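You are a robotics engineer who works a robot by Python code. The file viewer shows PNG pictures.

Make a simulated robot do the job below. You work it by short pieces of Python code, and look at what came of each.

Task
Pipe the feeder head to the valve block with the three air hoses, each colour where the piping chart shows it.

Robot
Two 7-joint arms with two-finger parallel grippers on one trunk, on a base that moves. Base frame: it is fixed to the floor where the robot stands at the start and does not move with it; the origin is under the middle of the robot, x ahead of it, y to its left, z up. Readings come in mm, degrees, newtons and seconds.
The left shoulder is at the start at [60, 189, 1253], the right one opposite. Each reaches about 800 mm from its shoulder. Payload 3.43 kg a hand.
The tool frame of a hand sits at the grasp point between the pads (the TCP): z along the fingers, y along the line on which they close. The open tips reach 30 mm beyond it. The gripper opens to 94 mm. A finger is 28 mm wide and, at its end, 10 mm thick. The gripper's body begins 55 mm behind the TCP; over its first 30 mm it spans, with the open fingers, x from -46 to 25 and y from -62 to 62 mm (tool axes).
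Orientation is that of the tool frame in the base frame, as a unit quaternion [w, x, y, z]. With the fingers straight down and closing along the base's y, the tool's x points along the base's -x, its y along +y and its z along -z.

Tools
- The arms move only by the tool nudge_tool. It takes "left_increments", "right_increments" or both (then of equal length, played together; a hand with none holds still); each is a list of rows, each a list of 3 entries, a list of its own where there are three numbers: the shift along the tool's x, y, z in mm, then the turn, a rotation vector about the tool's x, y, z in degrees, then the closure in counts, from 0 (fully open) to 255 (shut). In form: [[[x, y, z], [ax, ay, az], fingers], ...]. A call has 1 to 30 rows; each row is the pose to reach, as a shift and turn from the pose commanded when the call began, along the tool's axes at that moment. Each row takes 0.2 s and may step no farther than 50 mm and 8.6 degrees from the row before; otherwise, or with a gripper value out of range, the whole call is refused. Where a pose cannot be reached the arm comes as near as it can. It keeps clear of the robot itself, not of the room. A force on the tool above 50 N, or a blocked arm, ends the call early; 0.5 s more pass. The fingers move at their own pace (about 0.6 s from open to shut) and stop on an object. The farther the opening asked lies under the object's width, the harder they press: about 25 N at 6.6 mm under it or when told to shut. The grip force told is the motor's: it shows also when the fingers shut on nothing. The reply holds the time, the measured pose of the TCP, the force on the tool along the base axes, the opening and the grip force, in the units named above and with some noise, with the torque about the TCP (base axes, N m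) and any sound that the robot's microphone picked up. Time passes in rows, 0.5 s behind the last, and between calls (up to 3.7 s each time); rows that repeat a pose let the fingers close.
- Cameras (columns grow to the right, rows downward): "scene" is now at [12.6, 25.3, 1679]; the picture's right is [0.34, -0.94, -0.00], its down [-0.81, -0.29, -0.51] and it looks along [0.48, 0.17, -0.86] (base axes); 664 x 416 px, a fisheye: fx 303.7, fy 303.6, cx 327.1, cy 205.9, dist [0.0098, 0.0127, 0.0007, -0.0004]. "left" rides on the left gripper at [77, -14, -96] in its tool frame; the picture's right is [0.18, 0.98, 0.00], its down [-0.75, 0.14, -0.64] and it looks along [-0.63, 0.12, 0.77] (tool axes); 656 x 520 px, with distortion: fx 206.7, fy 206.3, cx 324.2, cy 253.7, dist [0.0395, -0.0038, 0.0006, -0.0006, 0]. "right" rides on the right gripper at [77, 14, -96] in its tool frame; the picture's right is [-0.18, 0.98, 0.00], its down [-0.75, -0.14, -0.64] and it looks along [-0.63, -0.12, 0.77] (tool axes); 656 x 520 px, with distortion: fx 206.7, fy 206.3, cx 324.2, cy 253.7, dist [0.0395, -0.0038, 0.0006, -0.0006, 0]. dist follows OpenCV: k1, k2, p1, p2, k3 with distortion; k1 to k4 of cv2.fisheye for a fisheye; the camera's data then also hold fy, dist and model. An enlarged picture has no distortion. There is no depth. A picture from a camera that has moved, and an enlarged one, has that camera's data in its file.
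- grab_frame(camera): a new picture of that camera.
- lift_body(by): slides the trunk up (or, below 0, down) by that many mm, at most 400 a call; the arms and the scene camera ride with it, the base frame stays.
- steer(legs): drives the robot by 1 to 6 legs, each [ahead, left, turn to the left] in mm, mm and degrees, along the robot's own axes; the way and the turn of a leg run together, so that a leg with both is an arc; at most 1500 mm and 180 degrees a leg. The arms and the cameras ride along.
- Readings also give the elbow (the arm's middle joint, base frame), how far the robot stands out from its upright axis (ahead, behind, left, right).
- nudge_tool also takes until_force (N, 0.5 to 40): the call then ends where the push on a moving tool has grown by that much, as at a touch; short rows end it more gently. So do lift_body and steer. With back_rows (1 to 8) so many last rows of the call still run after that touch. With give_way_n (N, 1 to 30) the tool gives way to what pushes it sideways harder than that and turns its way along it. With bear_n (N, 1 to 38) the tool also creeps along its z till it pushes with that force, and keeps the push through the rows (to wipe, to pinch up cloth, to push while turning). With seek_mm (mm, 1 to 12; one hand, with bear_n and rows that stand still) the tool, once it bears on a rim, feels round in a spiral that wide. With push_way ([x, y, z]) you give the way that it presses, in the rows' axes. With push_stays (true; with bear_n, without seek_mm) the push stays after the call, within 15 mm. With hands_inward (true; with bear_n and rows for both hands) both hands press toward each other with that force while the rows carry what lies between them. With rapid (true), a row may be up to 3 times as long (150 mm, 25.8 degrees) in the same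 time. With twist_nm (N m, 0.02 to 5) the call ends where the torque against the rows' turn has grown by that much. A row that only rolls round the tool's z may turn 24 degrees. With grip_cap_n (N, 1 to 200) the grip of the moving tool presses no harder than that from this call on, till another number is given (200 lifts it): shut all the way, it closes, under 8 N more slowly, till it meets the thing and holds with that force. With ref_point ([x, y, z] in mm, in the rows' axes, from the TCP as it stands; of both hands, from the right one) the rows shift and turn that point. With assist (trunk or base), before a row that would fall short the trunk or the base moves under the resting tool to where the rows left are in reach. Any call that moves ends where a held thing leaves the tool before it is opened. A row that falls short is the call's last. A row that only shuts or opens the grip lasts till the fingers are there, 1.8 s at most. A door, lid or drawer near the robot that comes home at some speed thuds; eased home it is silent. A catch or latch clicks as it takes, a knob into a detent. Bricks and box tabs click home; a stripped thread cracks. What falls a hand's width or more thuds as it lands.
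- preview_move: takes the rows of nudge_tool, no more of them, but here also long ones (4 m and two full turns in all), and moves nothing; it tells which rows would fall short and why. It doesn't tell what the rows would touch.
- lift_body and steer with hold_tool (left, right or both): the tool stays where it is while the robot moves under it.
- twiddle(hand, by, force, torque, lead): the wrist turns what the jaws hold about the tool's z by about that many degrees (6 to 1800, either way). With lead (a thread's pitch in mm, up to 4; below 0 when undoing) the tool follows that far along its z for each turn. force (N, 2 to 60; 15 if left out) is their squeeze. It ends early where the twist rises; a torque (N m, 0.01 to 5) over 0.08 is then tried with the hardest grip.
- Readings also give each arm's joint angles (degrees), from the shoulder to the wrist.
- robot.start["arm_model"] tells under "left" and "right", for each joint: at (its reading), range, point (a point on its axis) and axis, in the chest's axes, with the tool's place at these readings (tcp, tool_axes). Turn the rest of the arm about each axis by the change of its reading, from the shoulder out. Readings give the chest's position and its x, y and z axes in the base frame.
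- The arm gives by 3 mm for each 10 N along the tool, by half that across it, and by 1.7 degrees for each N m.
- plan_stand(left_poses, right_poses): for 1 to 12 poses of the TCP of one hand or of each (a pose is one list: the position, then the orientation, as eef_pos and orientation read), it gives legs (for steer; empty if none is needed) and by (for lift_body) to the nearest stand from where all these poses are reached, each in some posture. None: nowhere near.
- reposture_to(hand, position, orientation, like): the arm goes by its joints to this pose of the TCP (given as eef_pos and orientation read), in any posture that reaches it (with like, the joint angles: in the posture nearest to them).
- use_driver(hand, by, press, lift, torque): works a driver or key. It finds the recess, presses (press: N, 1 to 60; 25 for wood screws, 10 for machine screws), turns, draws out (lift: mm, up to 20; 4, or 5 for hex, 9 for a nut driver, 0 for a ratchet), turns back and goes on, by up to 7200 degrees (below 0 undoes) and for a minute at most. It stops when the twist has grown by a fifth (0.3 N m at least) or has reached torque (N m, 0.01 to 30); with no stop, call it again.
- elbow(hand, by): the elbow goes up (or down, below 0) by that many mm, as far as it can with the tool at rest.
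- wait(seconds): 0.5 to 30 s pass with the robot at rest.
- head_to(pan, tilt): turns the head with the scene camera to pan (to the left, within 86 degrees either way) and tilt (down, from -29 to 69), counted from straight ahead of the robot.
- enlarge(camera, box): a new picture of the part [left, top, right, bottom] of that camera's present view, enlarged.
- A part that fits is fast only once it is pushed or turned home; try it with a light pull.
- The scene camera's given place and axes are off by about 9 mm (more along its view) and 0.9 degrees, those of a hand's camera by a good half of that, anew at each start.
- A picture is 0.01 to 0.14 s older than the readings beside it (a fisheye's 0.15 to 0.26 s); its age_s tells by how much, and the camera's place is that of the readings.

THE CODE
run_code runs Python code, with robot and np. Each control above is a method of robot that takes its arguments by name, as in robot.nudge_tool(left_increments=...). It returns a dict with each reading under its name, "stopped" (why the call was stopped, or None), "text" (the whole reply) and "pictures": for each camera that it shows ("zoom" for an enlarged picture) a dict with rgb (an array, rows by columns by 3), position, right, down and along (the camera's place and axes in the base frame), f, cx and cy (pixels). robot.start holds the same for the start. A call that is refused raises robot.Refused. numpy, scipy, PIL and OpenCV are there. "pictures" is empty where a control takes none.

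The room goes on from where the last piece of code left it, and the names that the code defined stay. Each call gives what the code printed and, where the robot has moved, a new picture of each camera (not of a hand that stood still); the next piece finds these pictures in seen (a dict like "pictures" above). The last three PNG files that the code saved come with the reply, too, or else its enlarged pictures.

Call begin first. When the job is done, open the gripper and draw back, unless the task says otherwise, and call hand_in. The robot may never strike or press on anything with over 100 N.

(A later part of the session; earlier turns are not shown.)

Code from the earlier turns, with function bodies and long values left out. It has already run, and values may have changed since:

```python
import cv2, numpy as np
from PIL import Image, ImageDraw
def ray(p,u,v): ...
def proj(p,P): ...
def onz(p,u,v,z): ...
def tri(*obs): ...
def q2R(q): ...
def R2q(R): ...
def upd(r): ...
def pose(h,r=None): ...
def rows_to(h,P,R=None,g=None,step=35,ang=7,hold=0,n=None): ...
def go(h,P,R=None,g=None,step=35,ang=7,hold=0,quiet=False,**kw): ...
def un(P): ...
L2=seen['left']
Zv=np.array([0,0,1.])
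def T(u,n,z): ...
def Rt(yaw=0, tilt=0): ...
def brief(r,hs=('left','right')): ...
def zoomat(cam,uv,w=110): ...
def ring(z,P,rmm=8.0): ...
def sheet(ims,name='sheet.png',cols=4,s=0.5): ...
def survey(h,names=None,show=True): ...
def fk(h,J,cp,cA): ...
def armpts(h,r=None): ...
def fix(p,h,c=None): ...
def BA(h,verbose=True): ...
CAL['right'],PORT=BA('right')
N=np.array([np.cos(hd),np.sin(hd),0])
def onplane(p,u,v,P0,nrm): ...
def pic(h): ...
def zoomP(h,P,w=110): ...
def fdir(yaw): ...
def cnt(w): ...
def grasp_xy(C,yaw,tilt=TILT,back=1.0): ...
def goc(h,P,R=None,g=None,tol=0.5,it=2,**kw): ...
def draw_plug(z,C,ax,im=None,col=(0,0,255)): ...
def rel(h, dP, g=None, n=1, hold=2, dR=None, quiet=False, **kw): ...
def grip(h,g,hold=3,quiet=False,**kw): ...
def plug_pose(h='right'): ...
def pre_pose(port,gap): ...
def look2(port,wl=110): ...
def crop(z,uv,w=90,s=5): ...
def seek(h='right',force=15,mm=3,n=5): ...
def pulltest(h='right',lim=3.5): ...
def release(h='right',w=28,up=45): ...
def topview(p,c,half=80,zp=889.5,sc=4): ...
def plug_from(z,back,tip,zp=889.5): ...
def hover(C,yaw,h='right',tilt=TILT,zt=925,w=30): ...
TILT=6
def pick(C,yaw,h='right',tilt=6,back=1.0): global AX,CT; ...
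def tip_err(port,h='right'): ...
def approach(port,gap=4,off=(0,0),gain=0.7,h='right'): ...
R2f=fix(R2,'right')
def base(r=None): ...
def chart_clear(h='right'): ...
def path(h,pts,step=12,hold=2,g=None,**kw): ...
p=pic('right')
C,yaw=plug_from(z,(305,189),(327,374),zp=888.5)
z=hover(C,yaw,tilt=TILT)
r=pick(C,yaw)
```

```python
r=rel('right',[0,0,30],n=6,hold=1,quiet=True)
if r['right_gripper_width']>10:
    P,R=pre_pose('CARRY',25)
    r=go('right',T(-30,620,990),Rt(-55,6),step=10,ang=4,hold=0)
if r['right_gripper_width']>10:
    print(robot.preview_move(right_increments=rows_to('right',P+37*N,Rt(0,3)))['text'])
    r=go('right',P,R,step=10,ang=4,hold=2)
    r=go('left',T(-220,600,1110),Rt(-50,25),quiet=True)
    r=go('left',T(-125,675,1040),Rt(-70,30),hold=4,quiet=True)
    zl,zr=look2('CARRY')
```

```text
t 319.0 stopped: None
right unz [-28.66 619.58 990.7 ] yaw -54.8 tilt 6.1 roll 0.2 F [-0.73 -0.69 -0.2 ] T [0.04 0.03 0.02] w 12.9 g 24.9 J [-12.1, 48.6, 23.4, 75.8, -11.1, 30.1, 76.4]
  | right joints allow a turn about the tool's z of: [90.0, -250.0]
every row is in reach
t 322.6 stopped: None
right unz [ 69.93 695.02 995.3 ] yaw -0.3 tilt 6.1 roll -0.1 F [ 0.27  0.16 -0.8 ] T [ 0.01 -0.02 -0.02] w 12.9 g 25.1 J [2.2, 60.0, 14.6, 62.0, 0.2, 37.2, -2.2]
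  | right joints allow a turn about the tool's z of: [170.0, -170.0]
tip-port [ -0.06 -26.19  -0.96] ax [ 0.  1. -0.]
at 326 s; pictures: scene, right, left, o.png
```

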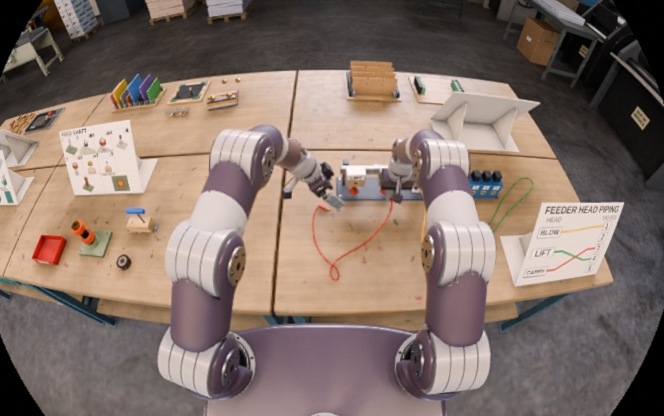

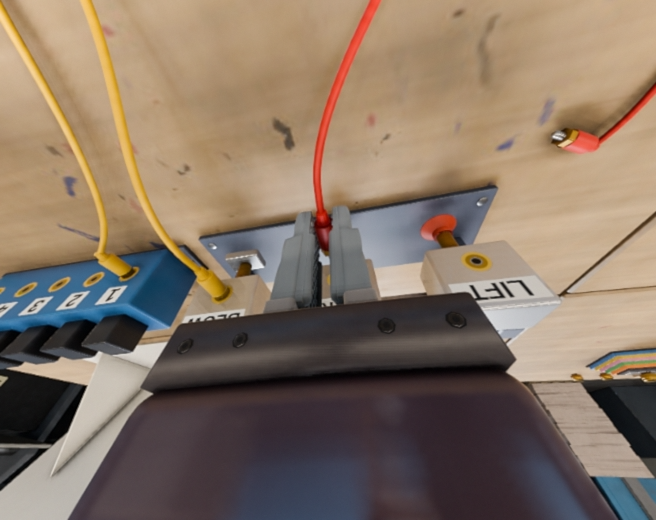

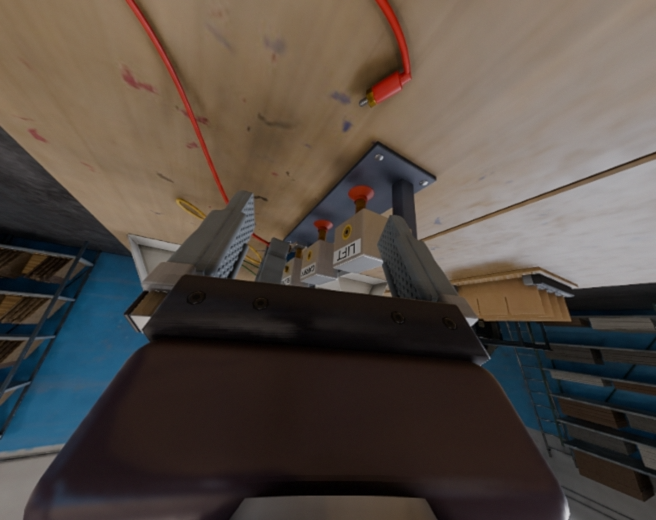

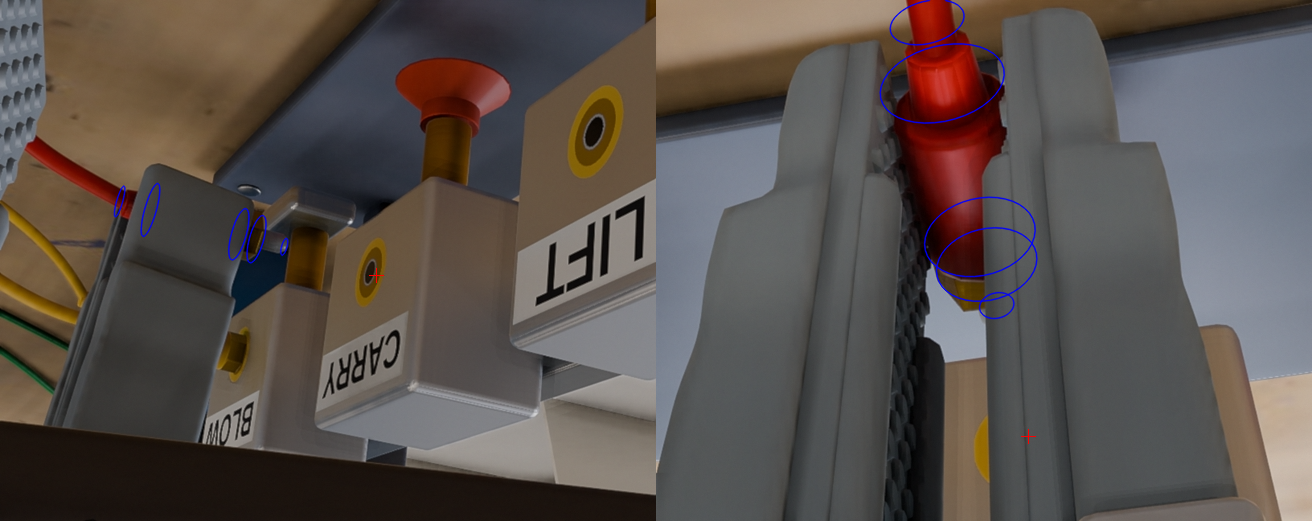

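```python
r=approach('CARRY',off=(0,0.3))
zl,zr=look2('CARRY');Image.fromarray(crop(zl,proj(zl,PORT['CARRY']-5*N),110)).save('c.png')
```

```text
t 328.7 stopped: None
right unz [ 70.22 717.02 997.1 ] yaw -0.3 tilt 6.1 roll 0.0 F [-0.44 -0.81 -0.1 ] T [-0.01 -0.02  0.03] w 12.9 g 25.2 J [2.1, 65.3, 11.0, 55.1, 0.2, 42.4, -2.0]
  | right joints allow a turn about the tool's z of: [170.0, -170.0]
tip-port [-0.24 -3.66  2.24] ax [ 0.  1. -0.]
at 329 s; pictures: scene, right, o.png, c.png
```

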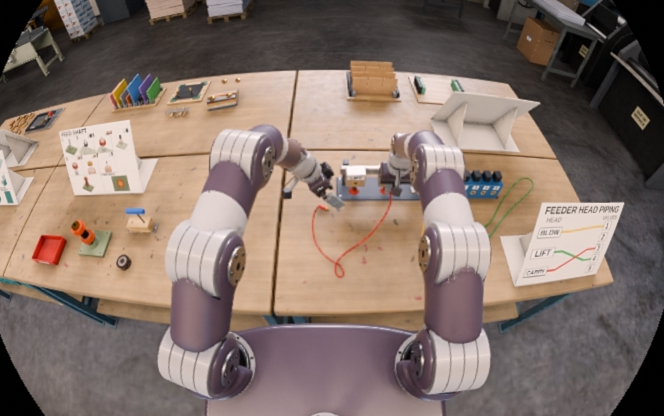

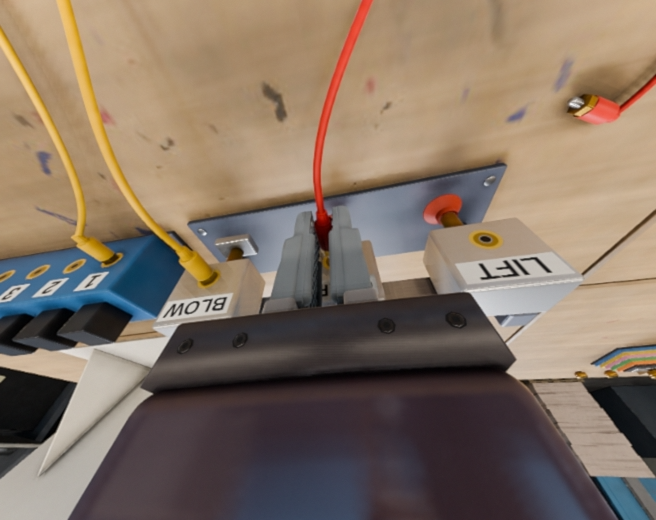

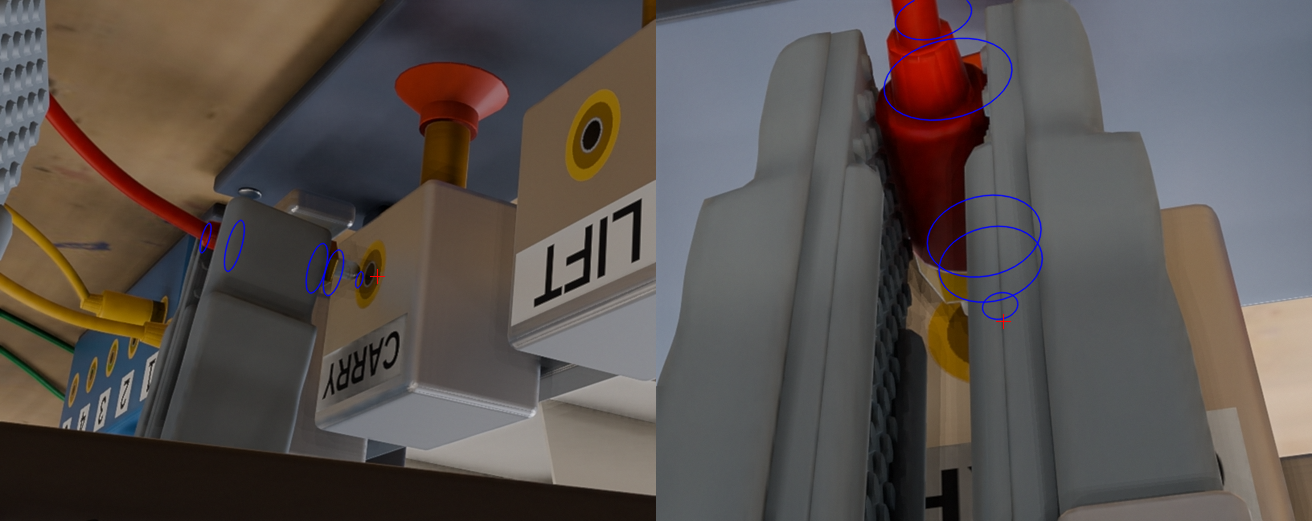

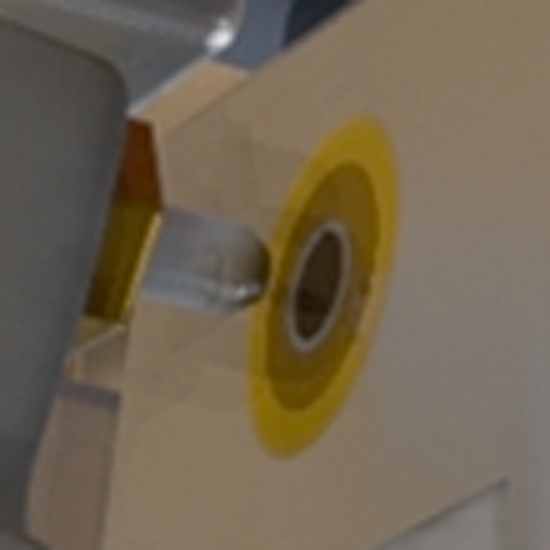

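```python
r=rel('right',8*N,n=10,hold=0,until_force=4)
r=seek()
snap='snap' in r['text']
zl,zr=look2('CARRY')
if snap: pulltest()
```

```text
t 330.6 stopped: stopped in row 7 (right hand): the force on the tool changed by as much as was asked; the commanded pose now lies on the row's line, as far along as the tool got
right unz [ 69.79 721.1  996.  ] yaw -0.2 tilt 6.0 roll -0.0 F [0.56 0.04 0.6 ] T [-0.    0.03 -0.04] w 12.9 g 24.7 J [2.0, 66.2, 10.5, 54.1, 0.3, 43.1, -2.1]
  | right joints allow a turn about the tool's z of: [170.0, -170.0]
  | stopped in row 7 (right hand): the force on the tool changed by as much as was asked; the commanded pose now lies on the row's line, as far along as the tool got
t 334.2 stopped: stopped in row 5 (right hand): it sank and bears again, or is held from two sides; the commanded pose is now the measured one
right unz [ 71.02 732.74 998.  ] yaw -0.4 tilt 2.9 roll 1.1 F [ 1.08 -5.31  3.8 ] T [ 0.   -0.03 -0.01] w 12.9 g 25.0 J [2.3, 74.0, 5.0, 44.8, 1.6, 53.4, -2.9]
  | right joints allow a turn about the tool's z of: [170.0, -170.0]
  | the right tool went since the first touch: [6.1, 5.1, 1.3]
  | heard: snap
  | stopped in row 5 (right hand): it sank and bears again, or is held from two sides; the commanded pose is now the measured one
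tip-port [ 0.16 10.67  1.34] ax [ 0.01  1.   -0.06]
0 [ 0.   0.  -0.1] [ 1.6 -0.6  0.3] []
1 [ 0.   0.  -0.1] [ 2.36 -1.25  0.4 ] []
2 [ 0.09 -0.21 -0.2 ] [-1.58  2.3   1.  ] []
3 [ 0.09 -0.21 -0.2 ] [-1.02  2.34  1.6 ] []
4 [ 0.09 -0.21 -0.2 ] [-0.85  2.99  0.9 ] []
5 [ 0.02 -0.28 -0.3 ] [-0.49  4.93  2.6 ] []
at 340 s; pictures: scene, right, o.png
```

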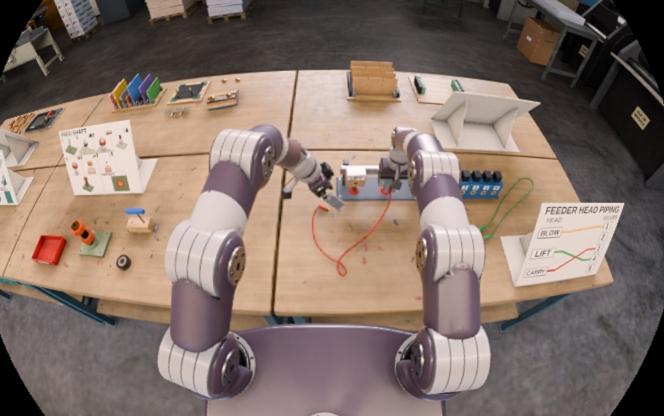

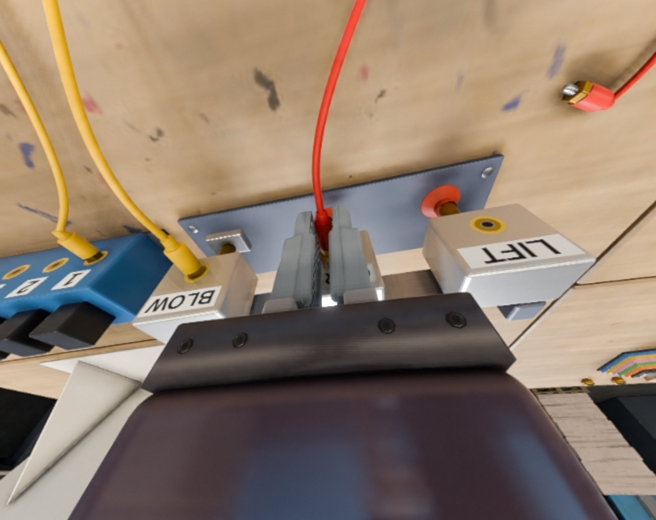

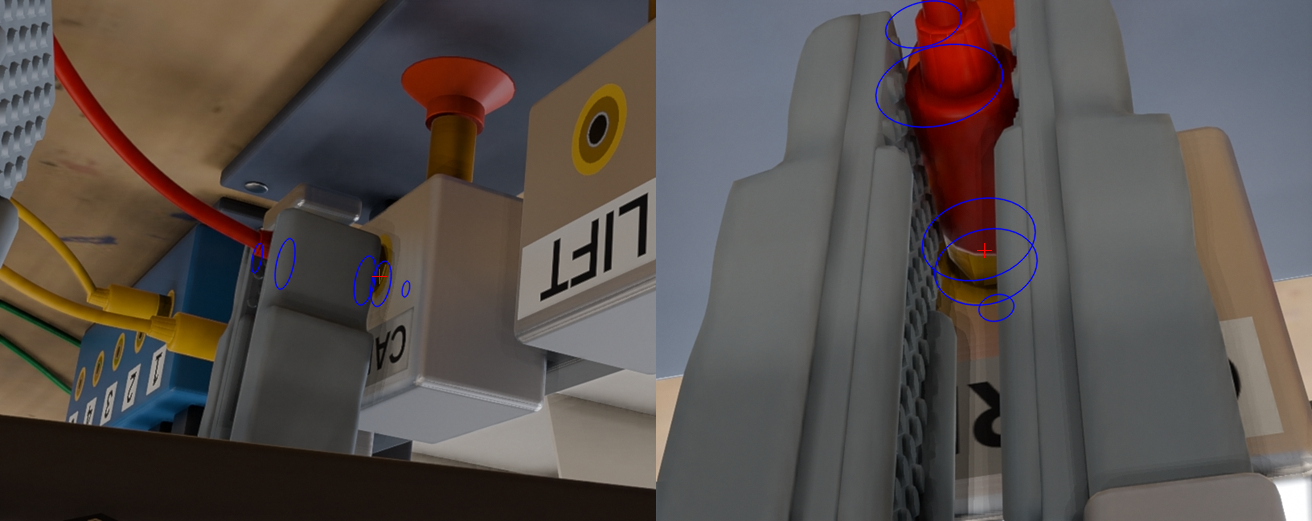

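```python
r=release(up=50)
zl=zoomP('left',PORT['CARRY']-15*N)
Image.fromarray(crop(zl,proj(zl,PORT['CARRY']-15*N),200,3)).save('c.png')
r=go('left',T(-300,560,1130),Rt(-30,10),quiet=True)
r=go('left',T(-440,420,1170),Rt(0,0),quiet=True)
r=go('right',T(0,620,1090),Rt(-20,3),quiet=True)
r=go('right',T(-90,520,1080),Rt(-20,0),hold=3)
p=pic('right');Image.fromarray(topview(p,(-80,560),half=220,zp=886,sc=1.8)).save('a.png')
z=zoomP('right',T(-110,450,886),140);Image.fromarray(z['rgb']).save('b.png')
```

```text
t 345.8 stopped: None
right unz [  67.39  699.88 1052.5 ] yaw -0.2 tilt 2.8 roll 1.4 F [-0.33 -0.38 -0.4 ] T [ 0.02 -0.01  0.  ] w 27.5 g 0.1 J [2.4, 57.1, 10.7, 60.3, 2.0, 48.9, -3.4]
  | right joints allow a turn about the tool's z of: [170.0, -160.0]
t 353.5 stopped: None
right unz [ -91.    521.68 1080.  ] yaw -19.9 tilt 0.2 roll -0.2 F [ 0.07  0.08 -0.1 ] T [0.01 0.02 0.  ] w 27.5 g 0.1 J [-21.3, 25.9, 25.6, 97.2, -0.6, 31.1, 41.6]
  | right joints allow a turn about the tool's z of: [130.0, -210.0]
at 354 s; pictures: scene, right, left, c.png, a.png, b.png
```

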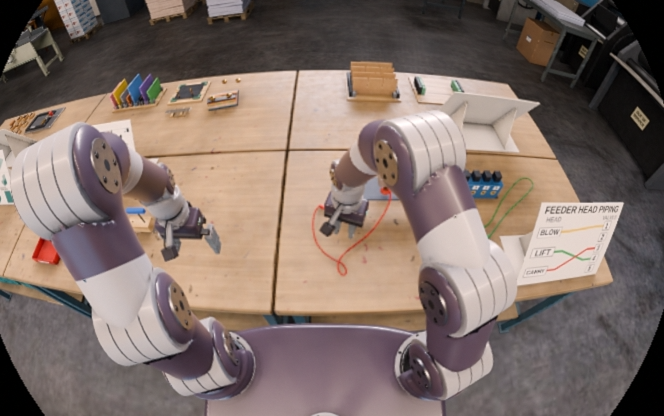

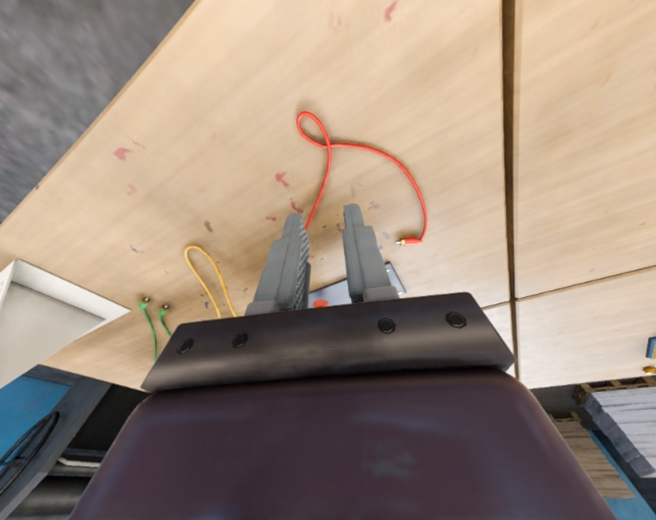

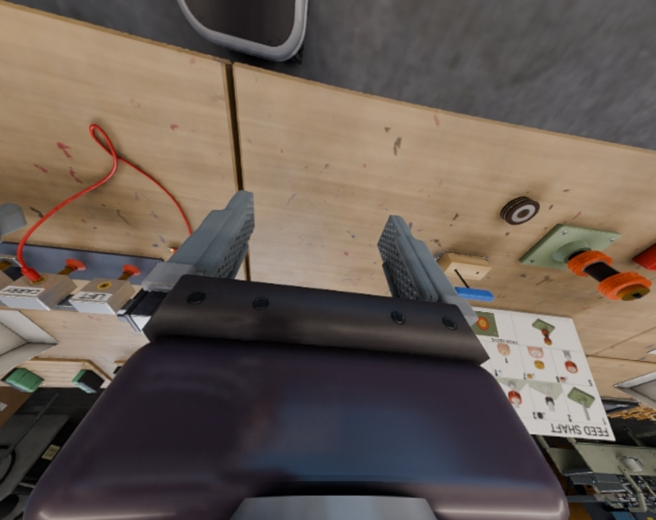

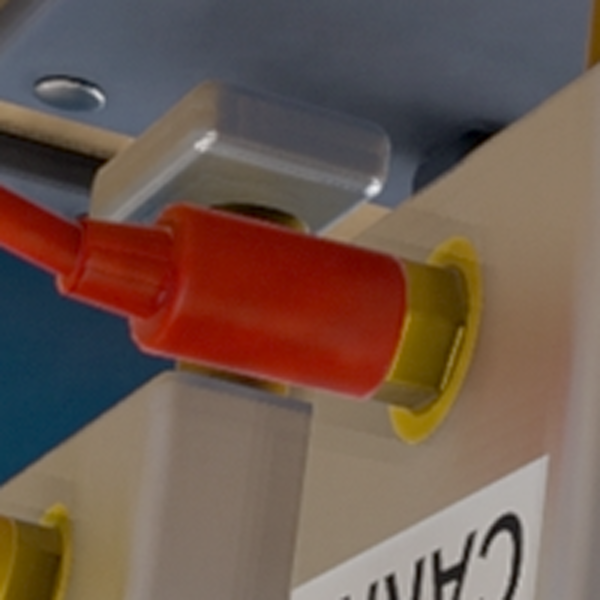

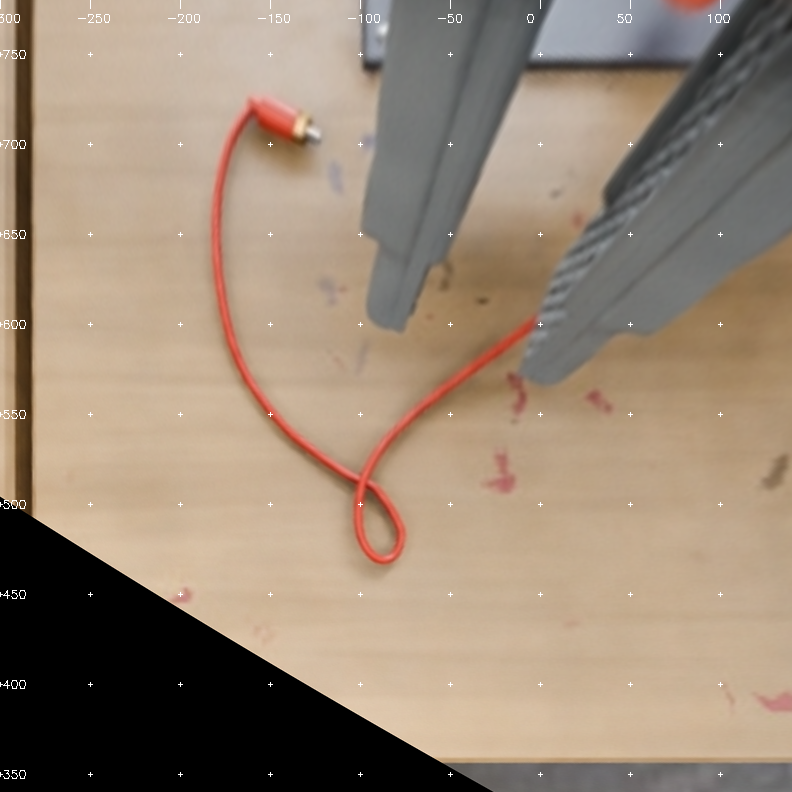

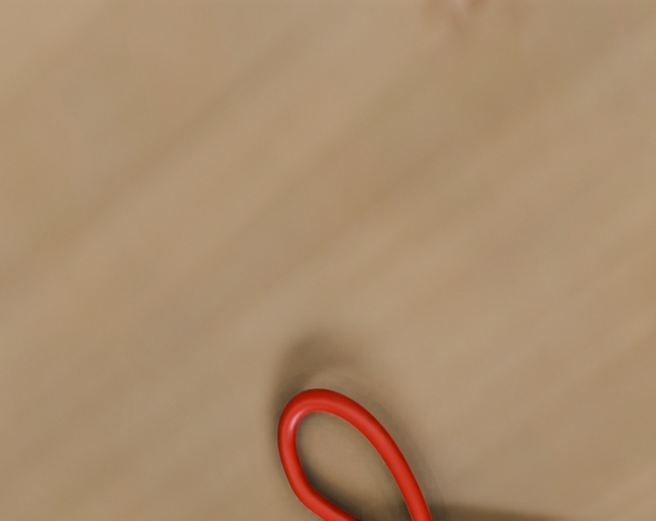

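```python
r=go('right',T(-150,660,1060),Rt(-80,6),g=cnt(32),quiet=True)
r=go('right',T(-150,712,985),Rt(-113,6),step=15,hold=3,until_force=6)
z=zoomP('right',T(-143,714,889),160);Image.fromarray(z['rgb']).save('o.png')
```

```text
t 357.6 stopped: None
right unz [-145.92  662.98 1052.6 ] yaw -83.3 tilt 5.9 roll 0.2 F [-1.6  0.6  0.3] T [-0.02 -0.02  0.03] w 31.7 g 0.1 J [-23.5, 64.2, 2.3, 59.1, -6.8, 56.0, 110.6]
  | right hand out of reach, approached as far as the arm can: row 1 (row 1: joint 6 at its end (1 is at the shoulder); short by 4.0 mm and 1.0 degrees)
  | right joints allow a turn about the tool's z of: [60.0, -280.0]
at 358 s; pictures: scene, right, o.png
```

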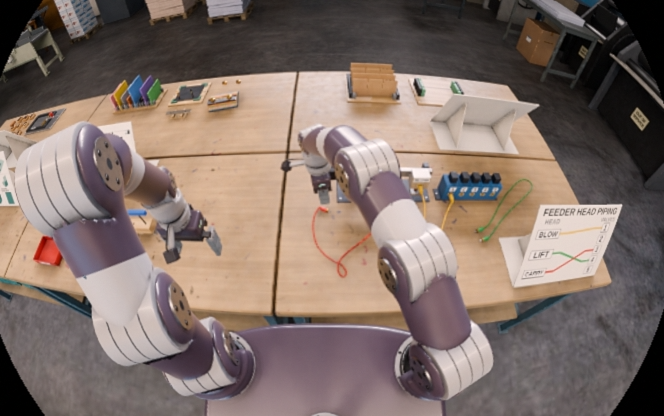

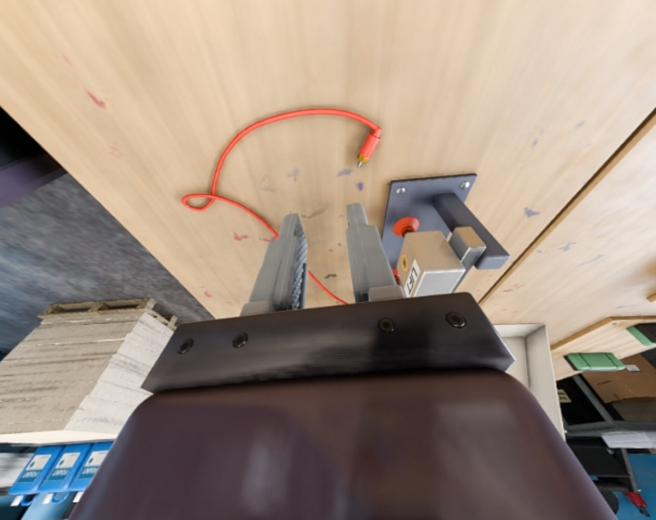

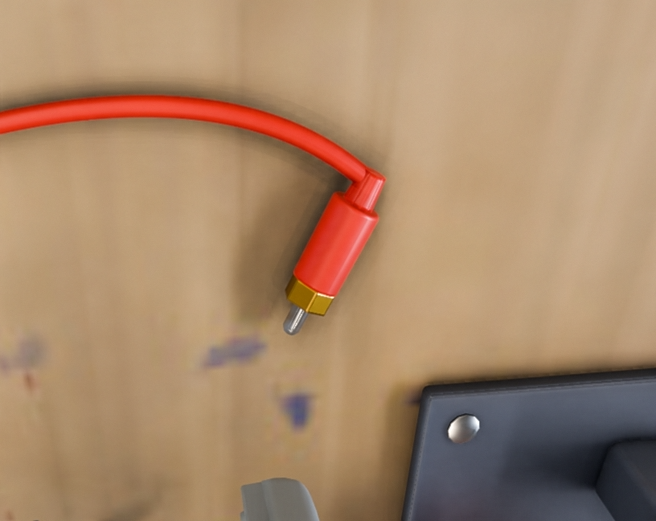

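```python
C,yaw=plug_from(z,(375,177),(289,332),zp=888.5)
L2f=fix(L2,'left')
print('leg feet',un(onz(R2f,412,96,0)),un(onz(R2f,436,89,0)),un(onz(L2f,296,122,0)),un(onz(L2f,317,125,0)),un(onz(R2f,195,139,0)))
for zz in (150,200,250,300):
    print(zz,un(onz(R2f,300,136,zz)),un(onz(R2f,640,65,zz)),un(onz(L2f,150,108,zz)))
print(robot.plan_stand(right_poses=[list(T(-146,716,912))+R2q(Rt(yaw,6)),list(T(-146,716,990))+R2q(Rt(yaw,6))]))
```

```text
plug [-145.39  715.53  888.5 ] yaw -117.7 L 44.3
leg feet [-219.91  385.44    0.  ] [-330.52  378.44    0.  ] [-229.06  393.57    0.  ] [-339.69  382.6     0.  ] [955.22 390.76   0.  ]
150 [350.69 436.53 150.  ] [-1036.86   433.08   150.  ] [392.93 466.23 150.  ]
200 [343.72 427.89 200.  ] [-984.24  424.59  200.  ] [361.01 454.17 200.  ]
250 [336.76 419.25 250.  ] [-931.62  416.09  250.  ] [329.09 442.11 250.  ]
300 [329.79 410.6  300.  ] [-879.01  407.6   300.  ] [297.17 430.04 300.  ]
{'stopped': None, 'text': 'legs: [[0.0, 75.0, 0.0], [0.0, 0.0, 30.0]]\nby: -100.0', 'legs': [[0.0, 75.0, 0.0], [0.0, 0.0, 30.0]], 'by': -100.0, 'pictures': {}}
at 358 s; pictures: scene
```

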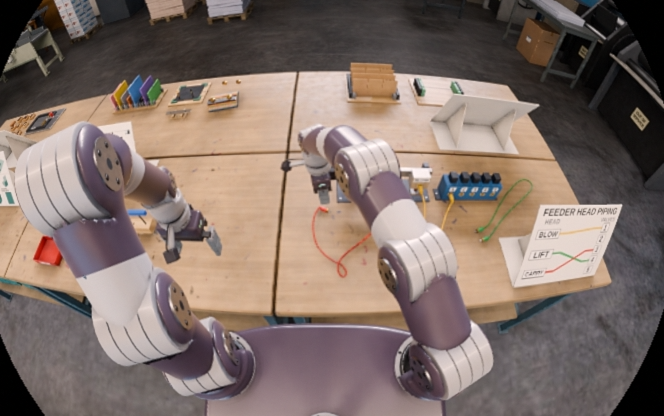

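```python
r=go('right',T(-150,620,1052),Rt(-83,6),quiet=True)
r=upd(robot.steer(legs=[[-26,60,0],[0,0,29]],hold_tool='right'));print(base(),r['stopped'])
print(robot.preview_move(right_increments=rows_to('right',grasp_xy(C,yaw,6)+24*Zv,Rt(yaw,6)))['text'])
r=go('right',T(-152,716,985),Rt(yaw,6),step=15,hold=3,until_force=6)
z=zoomP('right',C,160);Image.fromarray(draw_plug(z,C,fdir(yaw))).save('o.png')
```

```text
(np.float64(-201.83143907567114), np.float64(73.50285845219655), 30.139999999999993) None
every row is in reach
t 371.3 stopped: None
right unz [-153.18  714.57  985.2 ] yaw -117.4 tilt 6.0 roll 0.4 F [-0.18  0.55 -0.6 ] T [ 0.03 -0.01 -0.02] w 31.7 g 0.1 J [18.2, 63.8, 10.4, 63.7, -6.6, 45.8, 134.3]
  | right joints allow a turn about the tool's z of: [30.0, -300.0]
at 371 s; pictures: scene, right, left, o.png
```

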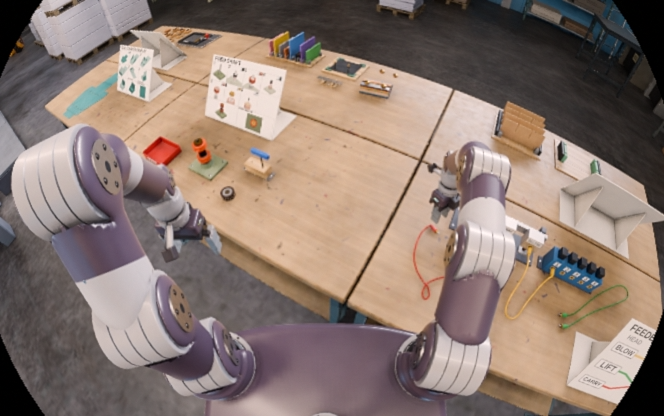

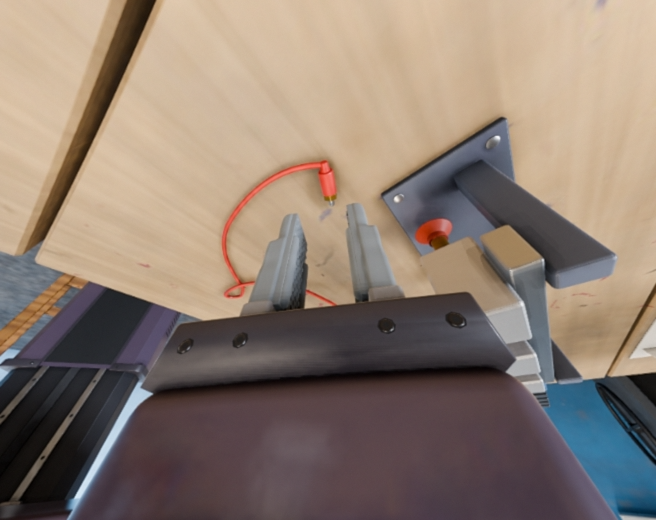

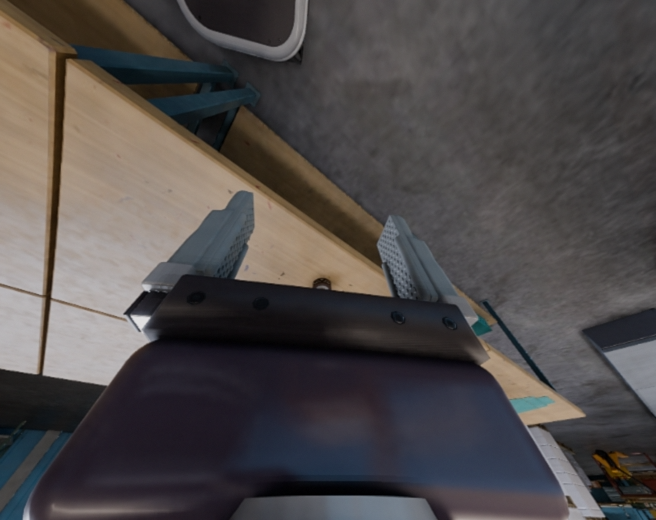

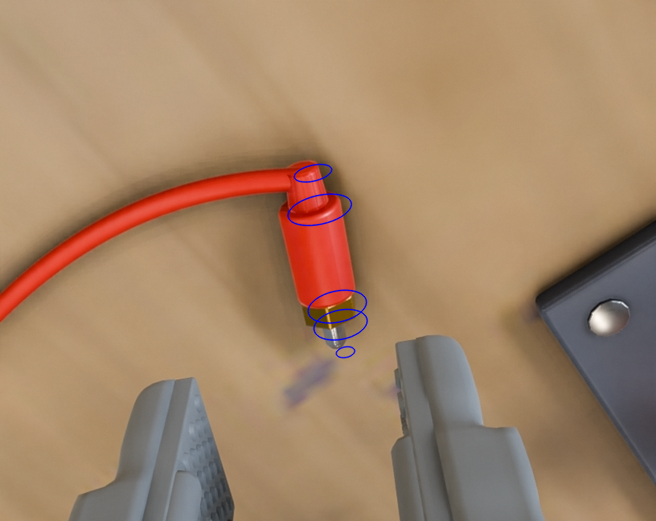

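```python
C,yaw=plug_from(z,(303,168),(336,346),zp=888.5)
f=fdir(yaw);l=np.cross(Zv,f)
for uv in [(280,181),(240,182),(200,189),(160,202),(120,220)]:
    d=onz(z,*uv,887)-C;print(round(d@f,1),round(d@l,1))
G=grasp_xy(C,yaw,6,0);G[2]=928
r=go('right',G,Rt(yaw,6),g=cnt(25),step=8,hold=3,until_force=5)
z=zoomP('right',C,130);Image.fromarray(draw_plug(z,C,fdir(yaw))).save('o.png')
```

```text
plug [-148.45  715.07  888.5 ] yaw -117.9 L 44.3
-16.5 -5.4
-17.9 -13.9
-18.1 -22.6
-17.0 -31.9
-14.8 -41.8
t 374.4 stopped: None
right unz [-149.93  716.64  927.3 ] yaw -117.9 tilt 6.0 roll -0.4 F [-0.15 -0.93 -0.5 ] T [-0.01  0.02  0.  ] w 25.6 g 0.1 J [18.6, 73.3, 10.0, 56.6, -6.4, 44.2, 134.1]
  | right joints allow a turn about the tool's z of: [30.0, -300.0]
at 374 s; pictures: scene, right, o.png
```

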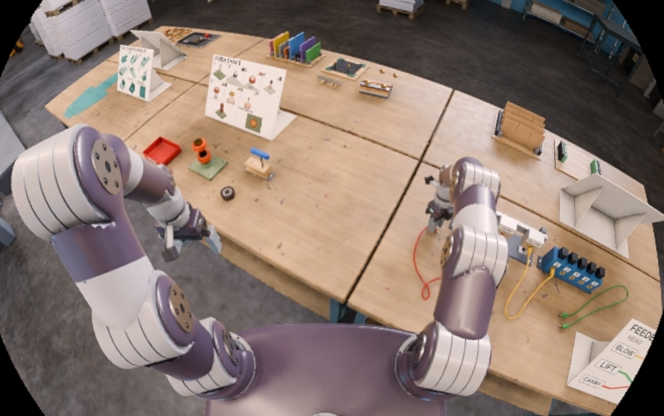

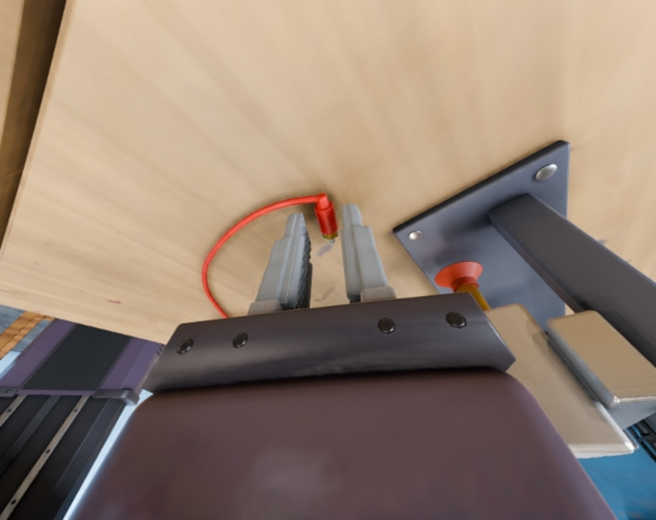

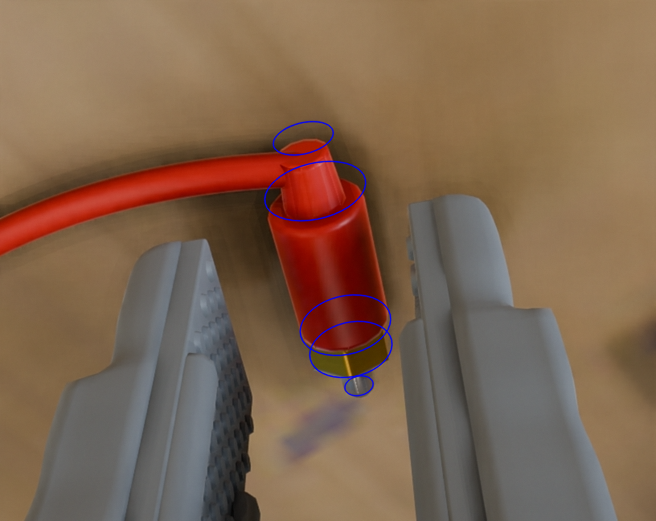

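```python
C,yaw_=plug_from(z,(306,154),(358,393),zp=888.5)
G=grasp_xy(C,yaw,6,-0.5);p_=pose('right')[0];d=G-p_;d[2]=-5
r=rel('right',d*[0.7,0.7,1],n=2,hold=2)
r=pick(C,yaw,back=-0.5)
```

```text
plug [-147.41  714.32  888.5 ] yaw -118.3 L 44.3
t 375.2 stopped: None
right unz [-150.99  715.57  923.6 ] yaw -117.9 tilt 6.0 roll -0.4 F [-0.7   0.87 -0.4 ] T [-0.   -0.04  0.  ] w 25.6 g 0.1 J [18.7, 74.0, 10.1, 56.2, -6.5, 43.9, 134.1]
  | right joints allow a turn about the tool's z of: [30.0, -300.0]
t 377.4 stopped: stopped in row 4 (right hand): the force on the tool changed by as much as was asked; the commanded pose now lies on the row's line, as far along as the tool got
right unz [-150.87  715.86  911.3 ] yaw -117.9 tilt 6.0 roll -0.2 F [0.21 0.09 0.2 ] T [ 0.02 -0.01 -0.01] w 25.6 g 0.0 J [18.7, 76.1, 9.7, 54.4, -6.4, 43.9, 134.1]
  | right joints allow a turn about the tool's z of: [30.0, -300.0]
  | stopped in row 4 (right hand): the force on the tool changed by as much as was asked; the commanded pose now lies on the row's line, as far along as the tool got
t 379.6 stopped: None
right unz [-149.7   715.38  912.  ] yaw -117.9 tilt 6.0 roll -0.4 F [ 1.2  -0.91  1.3 ] T [0.05 0.05 0.  ] w 13.2 g 25.3 J [18.8, 76.0, 9.8, 54.5, -6.4, 43.9, 134.0]
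  | right joints allow a turn about the tool's z of: [30.0, -300.0]
CT [-0.05  0.28 23.63]
t 381.1 stopped: None
right unz [-150.88  715.08  923.3 ] yaw -117.9 tilt 6.1 roll -0.3 F [-0.18 -0.51  0.2 ] T [ 0.02 -0.01  0.02] w 13.2 g 24.8 J [18.7, 74.1, 10.0, 55.8, -6.4, 44.3, 134.1]
  | right joints allow a turn about the tool's z of: [30.0, -300.0]
at 381 s; pictures: scene, right, p.png
```

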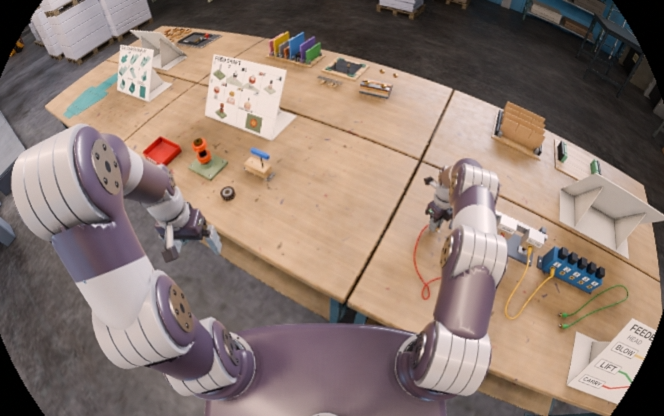

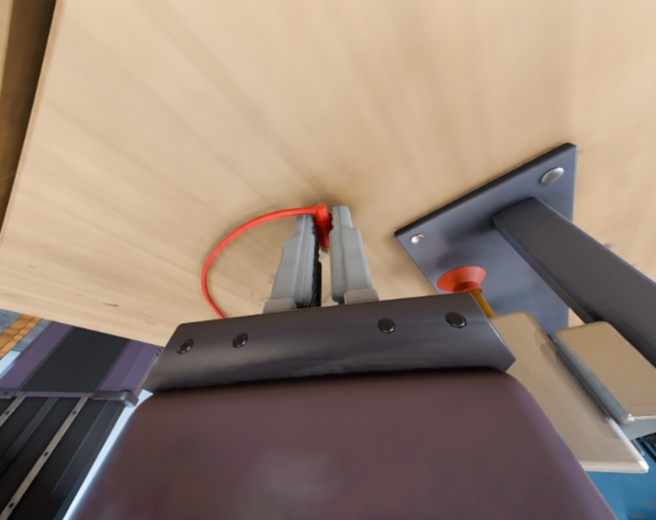

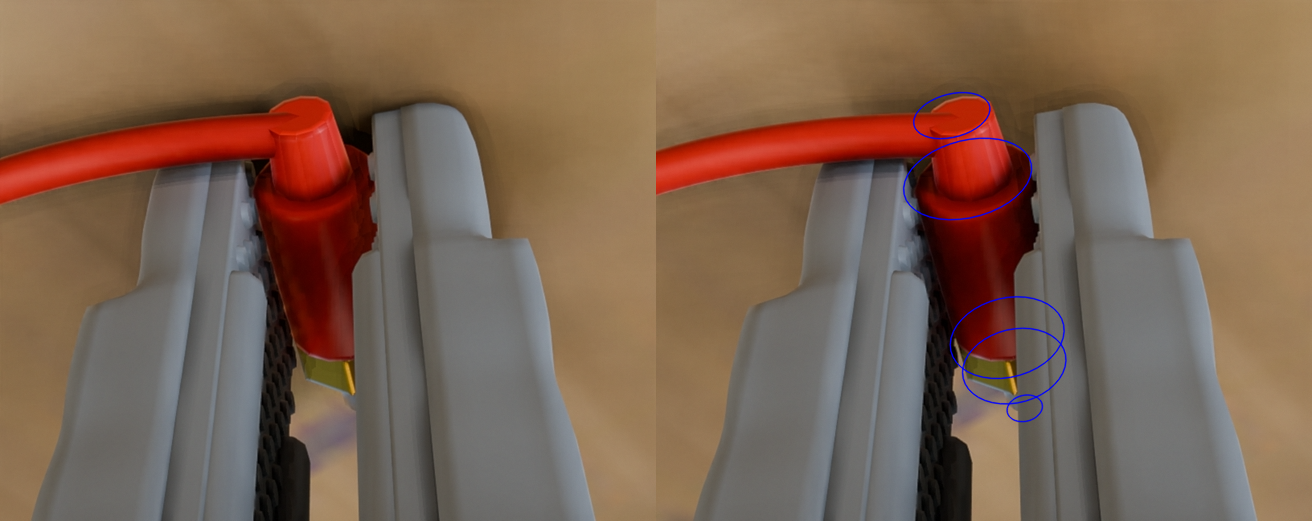

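```python
r=go('right',T(-165,660,980),Rt(-95,6),step=8,ang=4,quiet=True)
r=go('right',T(-210,560,1100),Rt(-30,6),step=10,ang=5)
if r['right_gripper_width']>10:
    r=upd(robot.lift_body(by=110))
    print(robot.preview_move(right_increments=rows_to('right',T(-280,500,1290),Rt(0,6)))['text'])
    r=go('right',T(-280,500,1290),Rt(0,6),step=10,ang=4,hold=4,until_force=4)
    r=upd(robot.head_to(pan=-25,tilt=55))
```

```text
t 387.6 stopped: None
right unz [-209.77  561.21 1101.6 ] yaw -29.7 tilt 6.1 roll -0.3 F [-0.16 -0.79 -0.1 ] T [-0.    0.03 -0.01] w 13.2 g 24.9 J [4.5, 22.2, 21.2, 107.7, -11.5, 26.0, 65.5]
  | right joints allow a turn about the tool's z of: [100.0, -240.0]
every row is in reach
t 396.0 stopped: None
right unz [-278.39  499.09 1290.8 ] yaw 0.0 tilt 5.8 roll 0.0 F [-0.5  -0.89 -0.1 ] T [0.   0.   0.02] w 13.2 g 24.9 J [-9.2, 10.8, 14.8, 114.2, -6.2, 35.6, 44.3]
  | right joints allow a turn about the tool's z of: [120.0, -210.0]
at 397 s; pictures: scene, right, left
```

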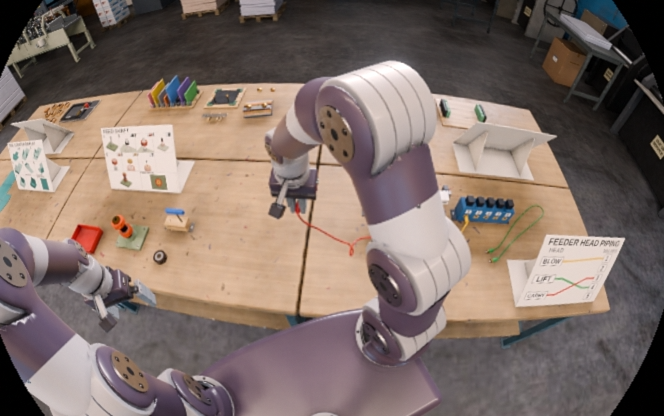

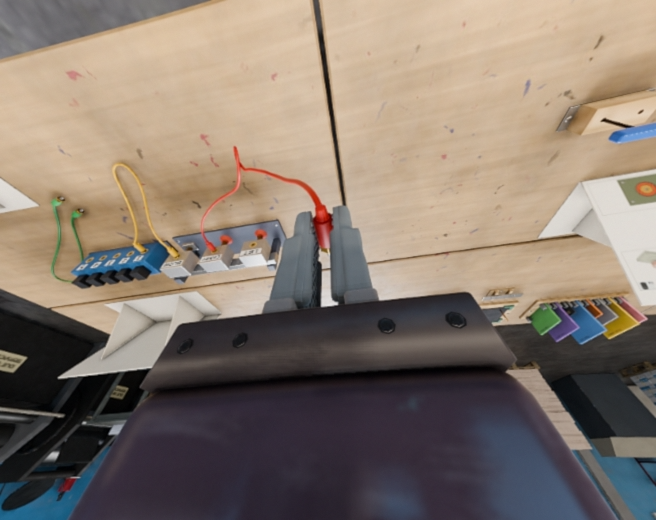

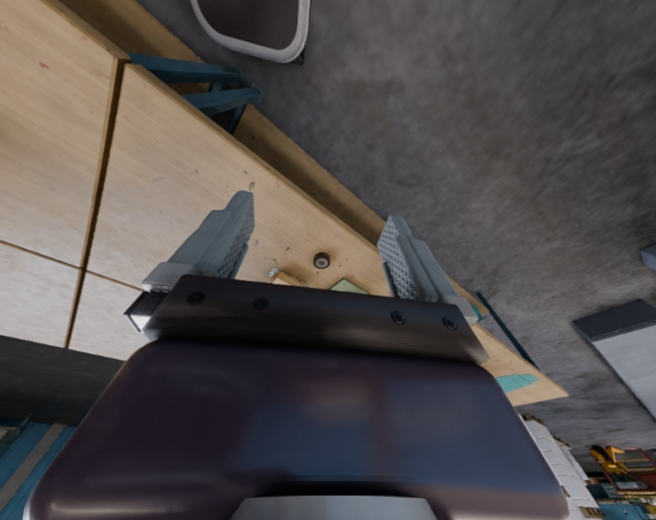

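```python
za=zoomat('scene',(345,240),70);zb=zoomat('right',(245,175),110)
```

```text
at 397 s; pictures: 473_zoom.png, 474_zoom.png
```

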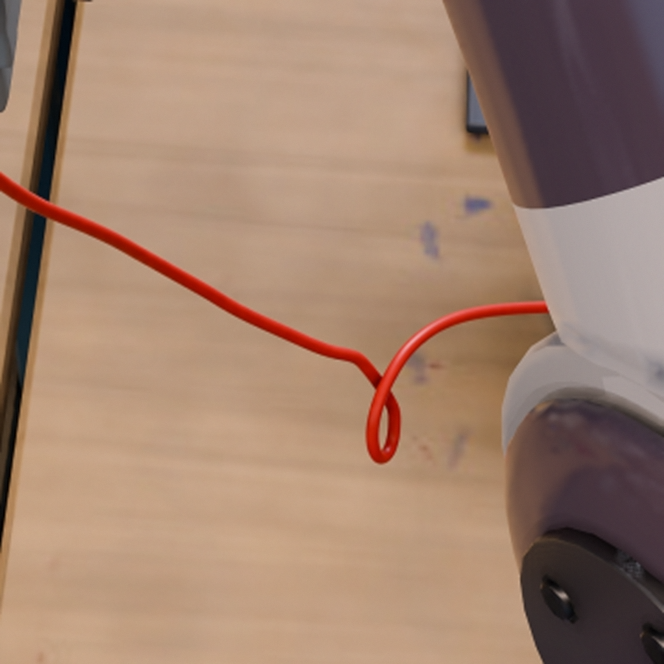

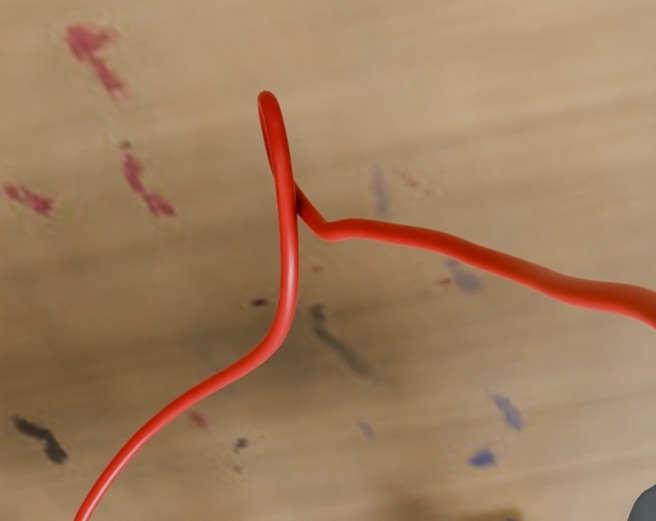

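```python
r=go('right',T(-350,480,1290),Rt(0,6),step=5,hold=3,until_force=2.5)
za=zoomat('scene',(320,235),110)
```

```text
t 401.0 stopped: None
right unz [-349.42  479.96 1291.7 ] yaw -0.1 tilt 6.2 roll 0.5 F [ 0.73 -0.23 -0.7 ] T [-0.02 -0.01 -0.01] w 13.2 g 25.2 J [-19.8, 16.5, 13.5, 106.5, -7.1, 39.2, 55.3]
  | right joints allow a turn about the tool's z of: [110.0, -220.0]
at 401 s; pictures: scene, right, 476_zoom.png
```

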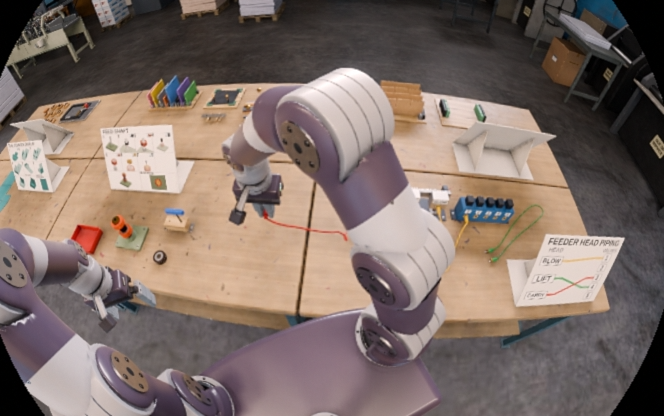

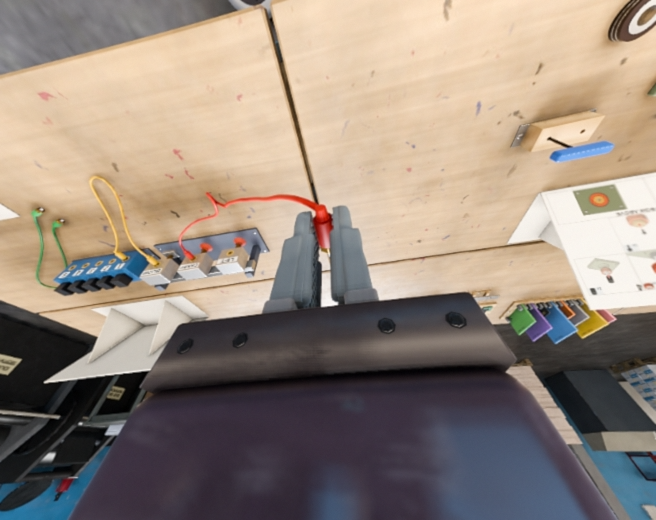

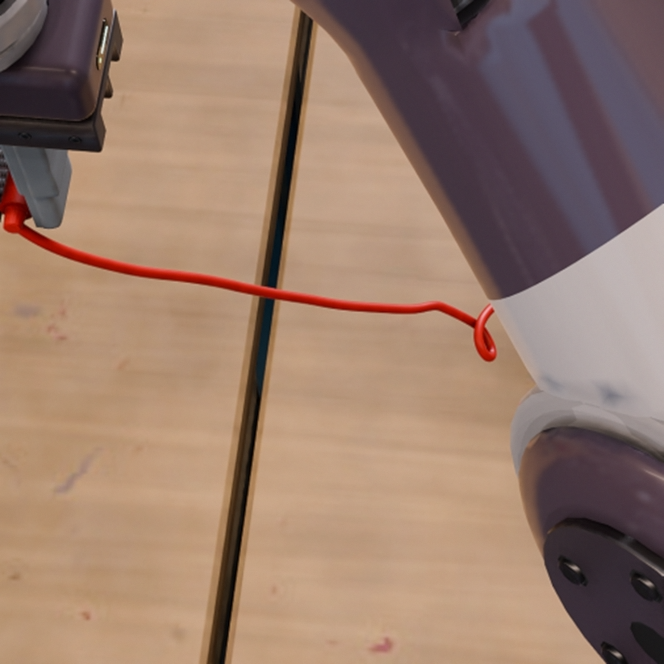

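```python
zb=zoomat('right',(215,215),110)
pl=pic('left');
r=upd(robot.head_to(pan=-25,tilt=55))
Image.fromarray(zb['rgb']).save('a.png')
X,e=tri((fix(seen['right'],'right'),208,193),(za,490,360));print(un(X),e)
print(robot.preview_move(left_increments=rows_to('left',T(-330,380,1130),Rt(-50,35)))['text'])
```

```text
[-158.99  522.27 1070.69] [6.9, 6.9]
every row is in reach
at 402 s; pictures: scene, a.png
```

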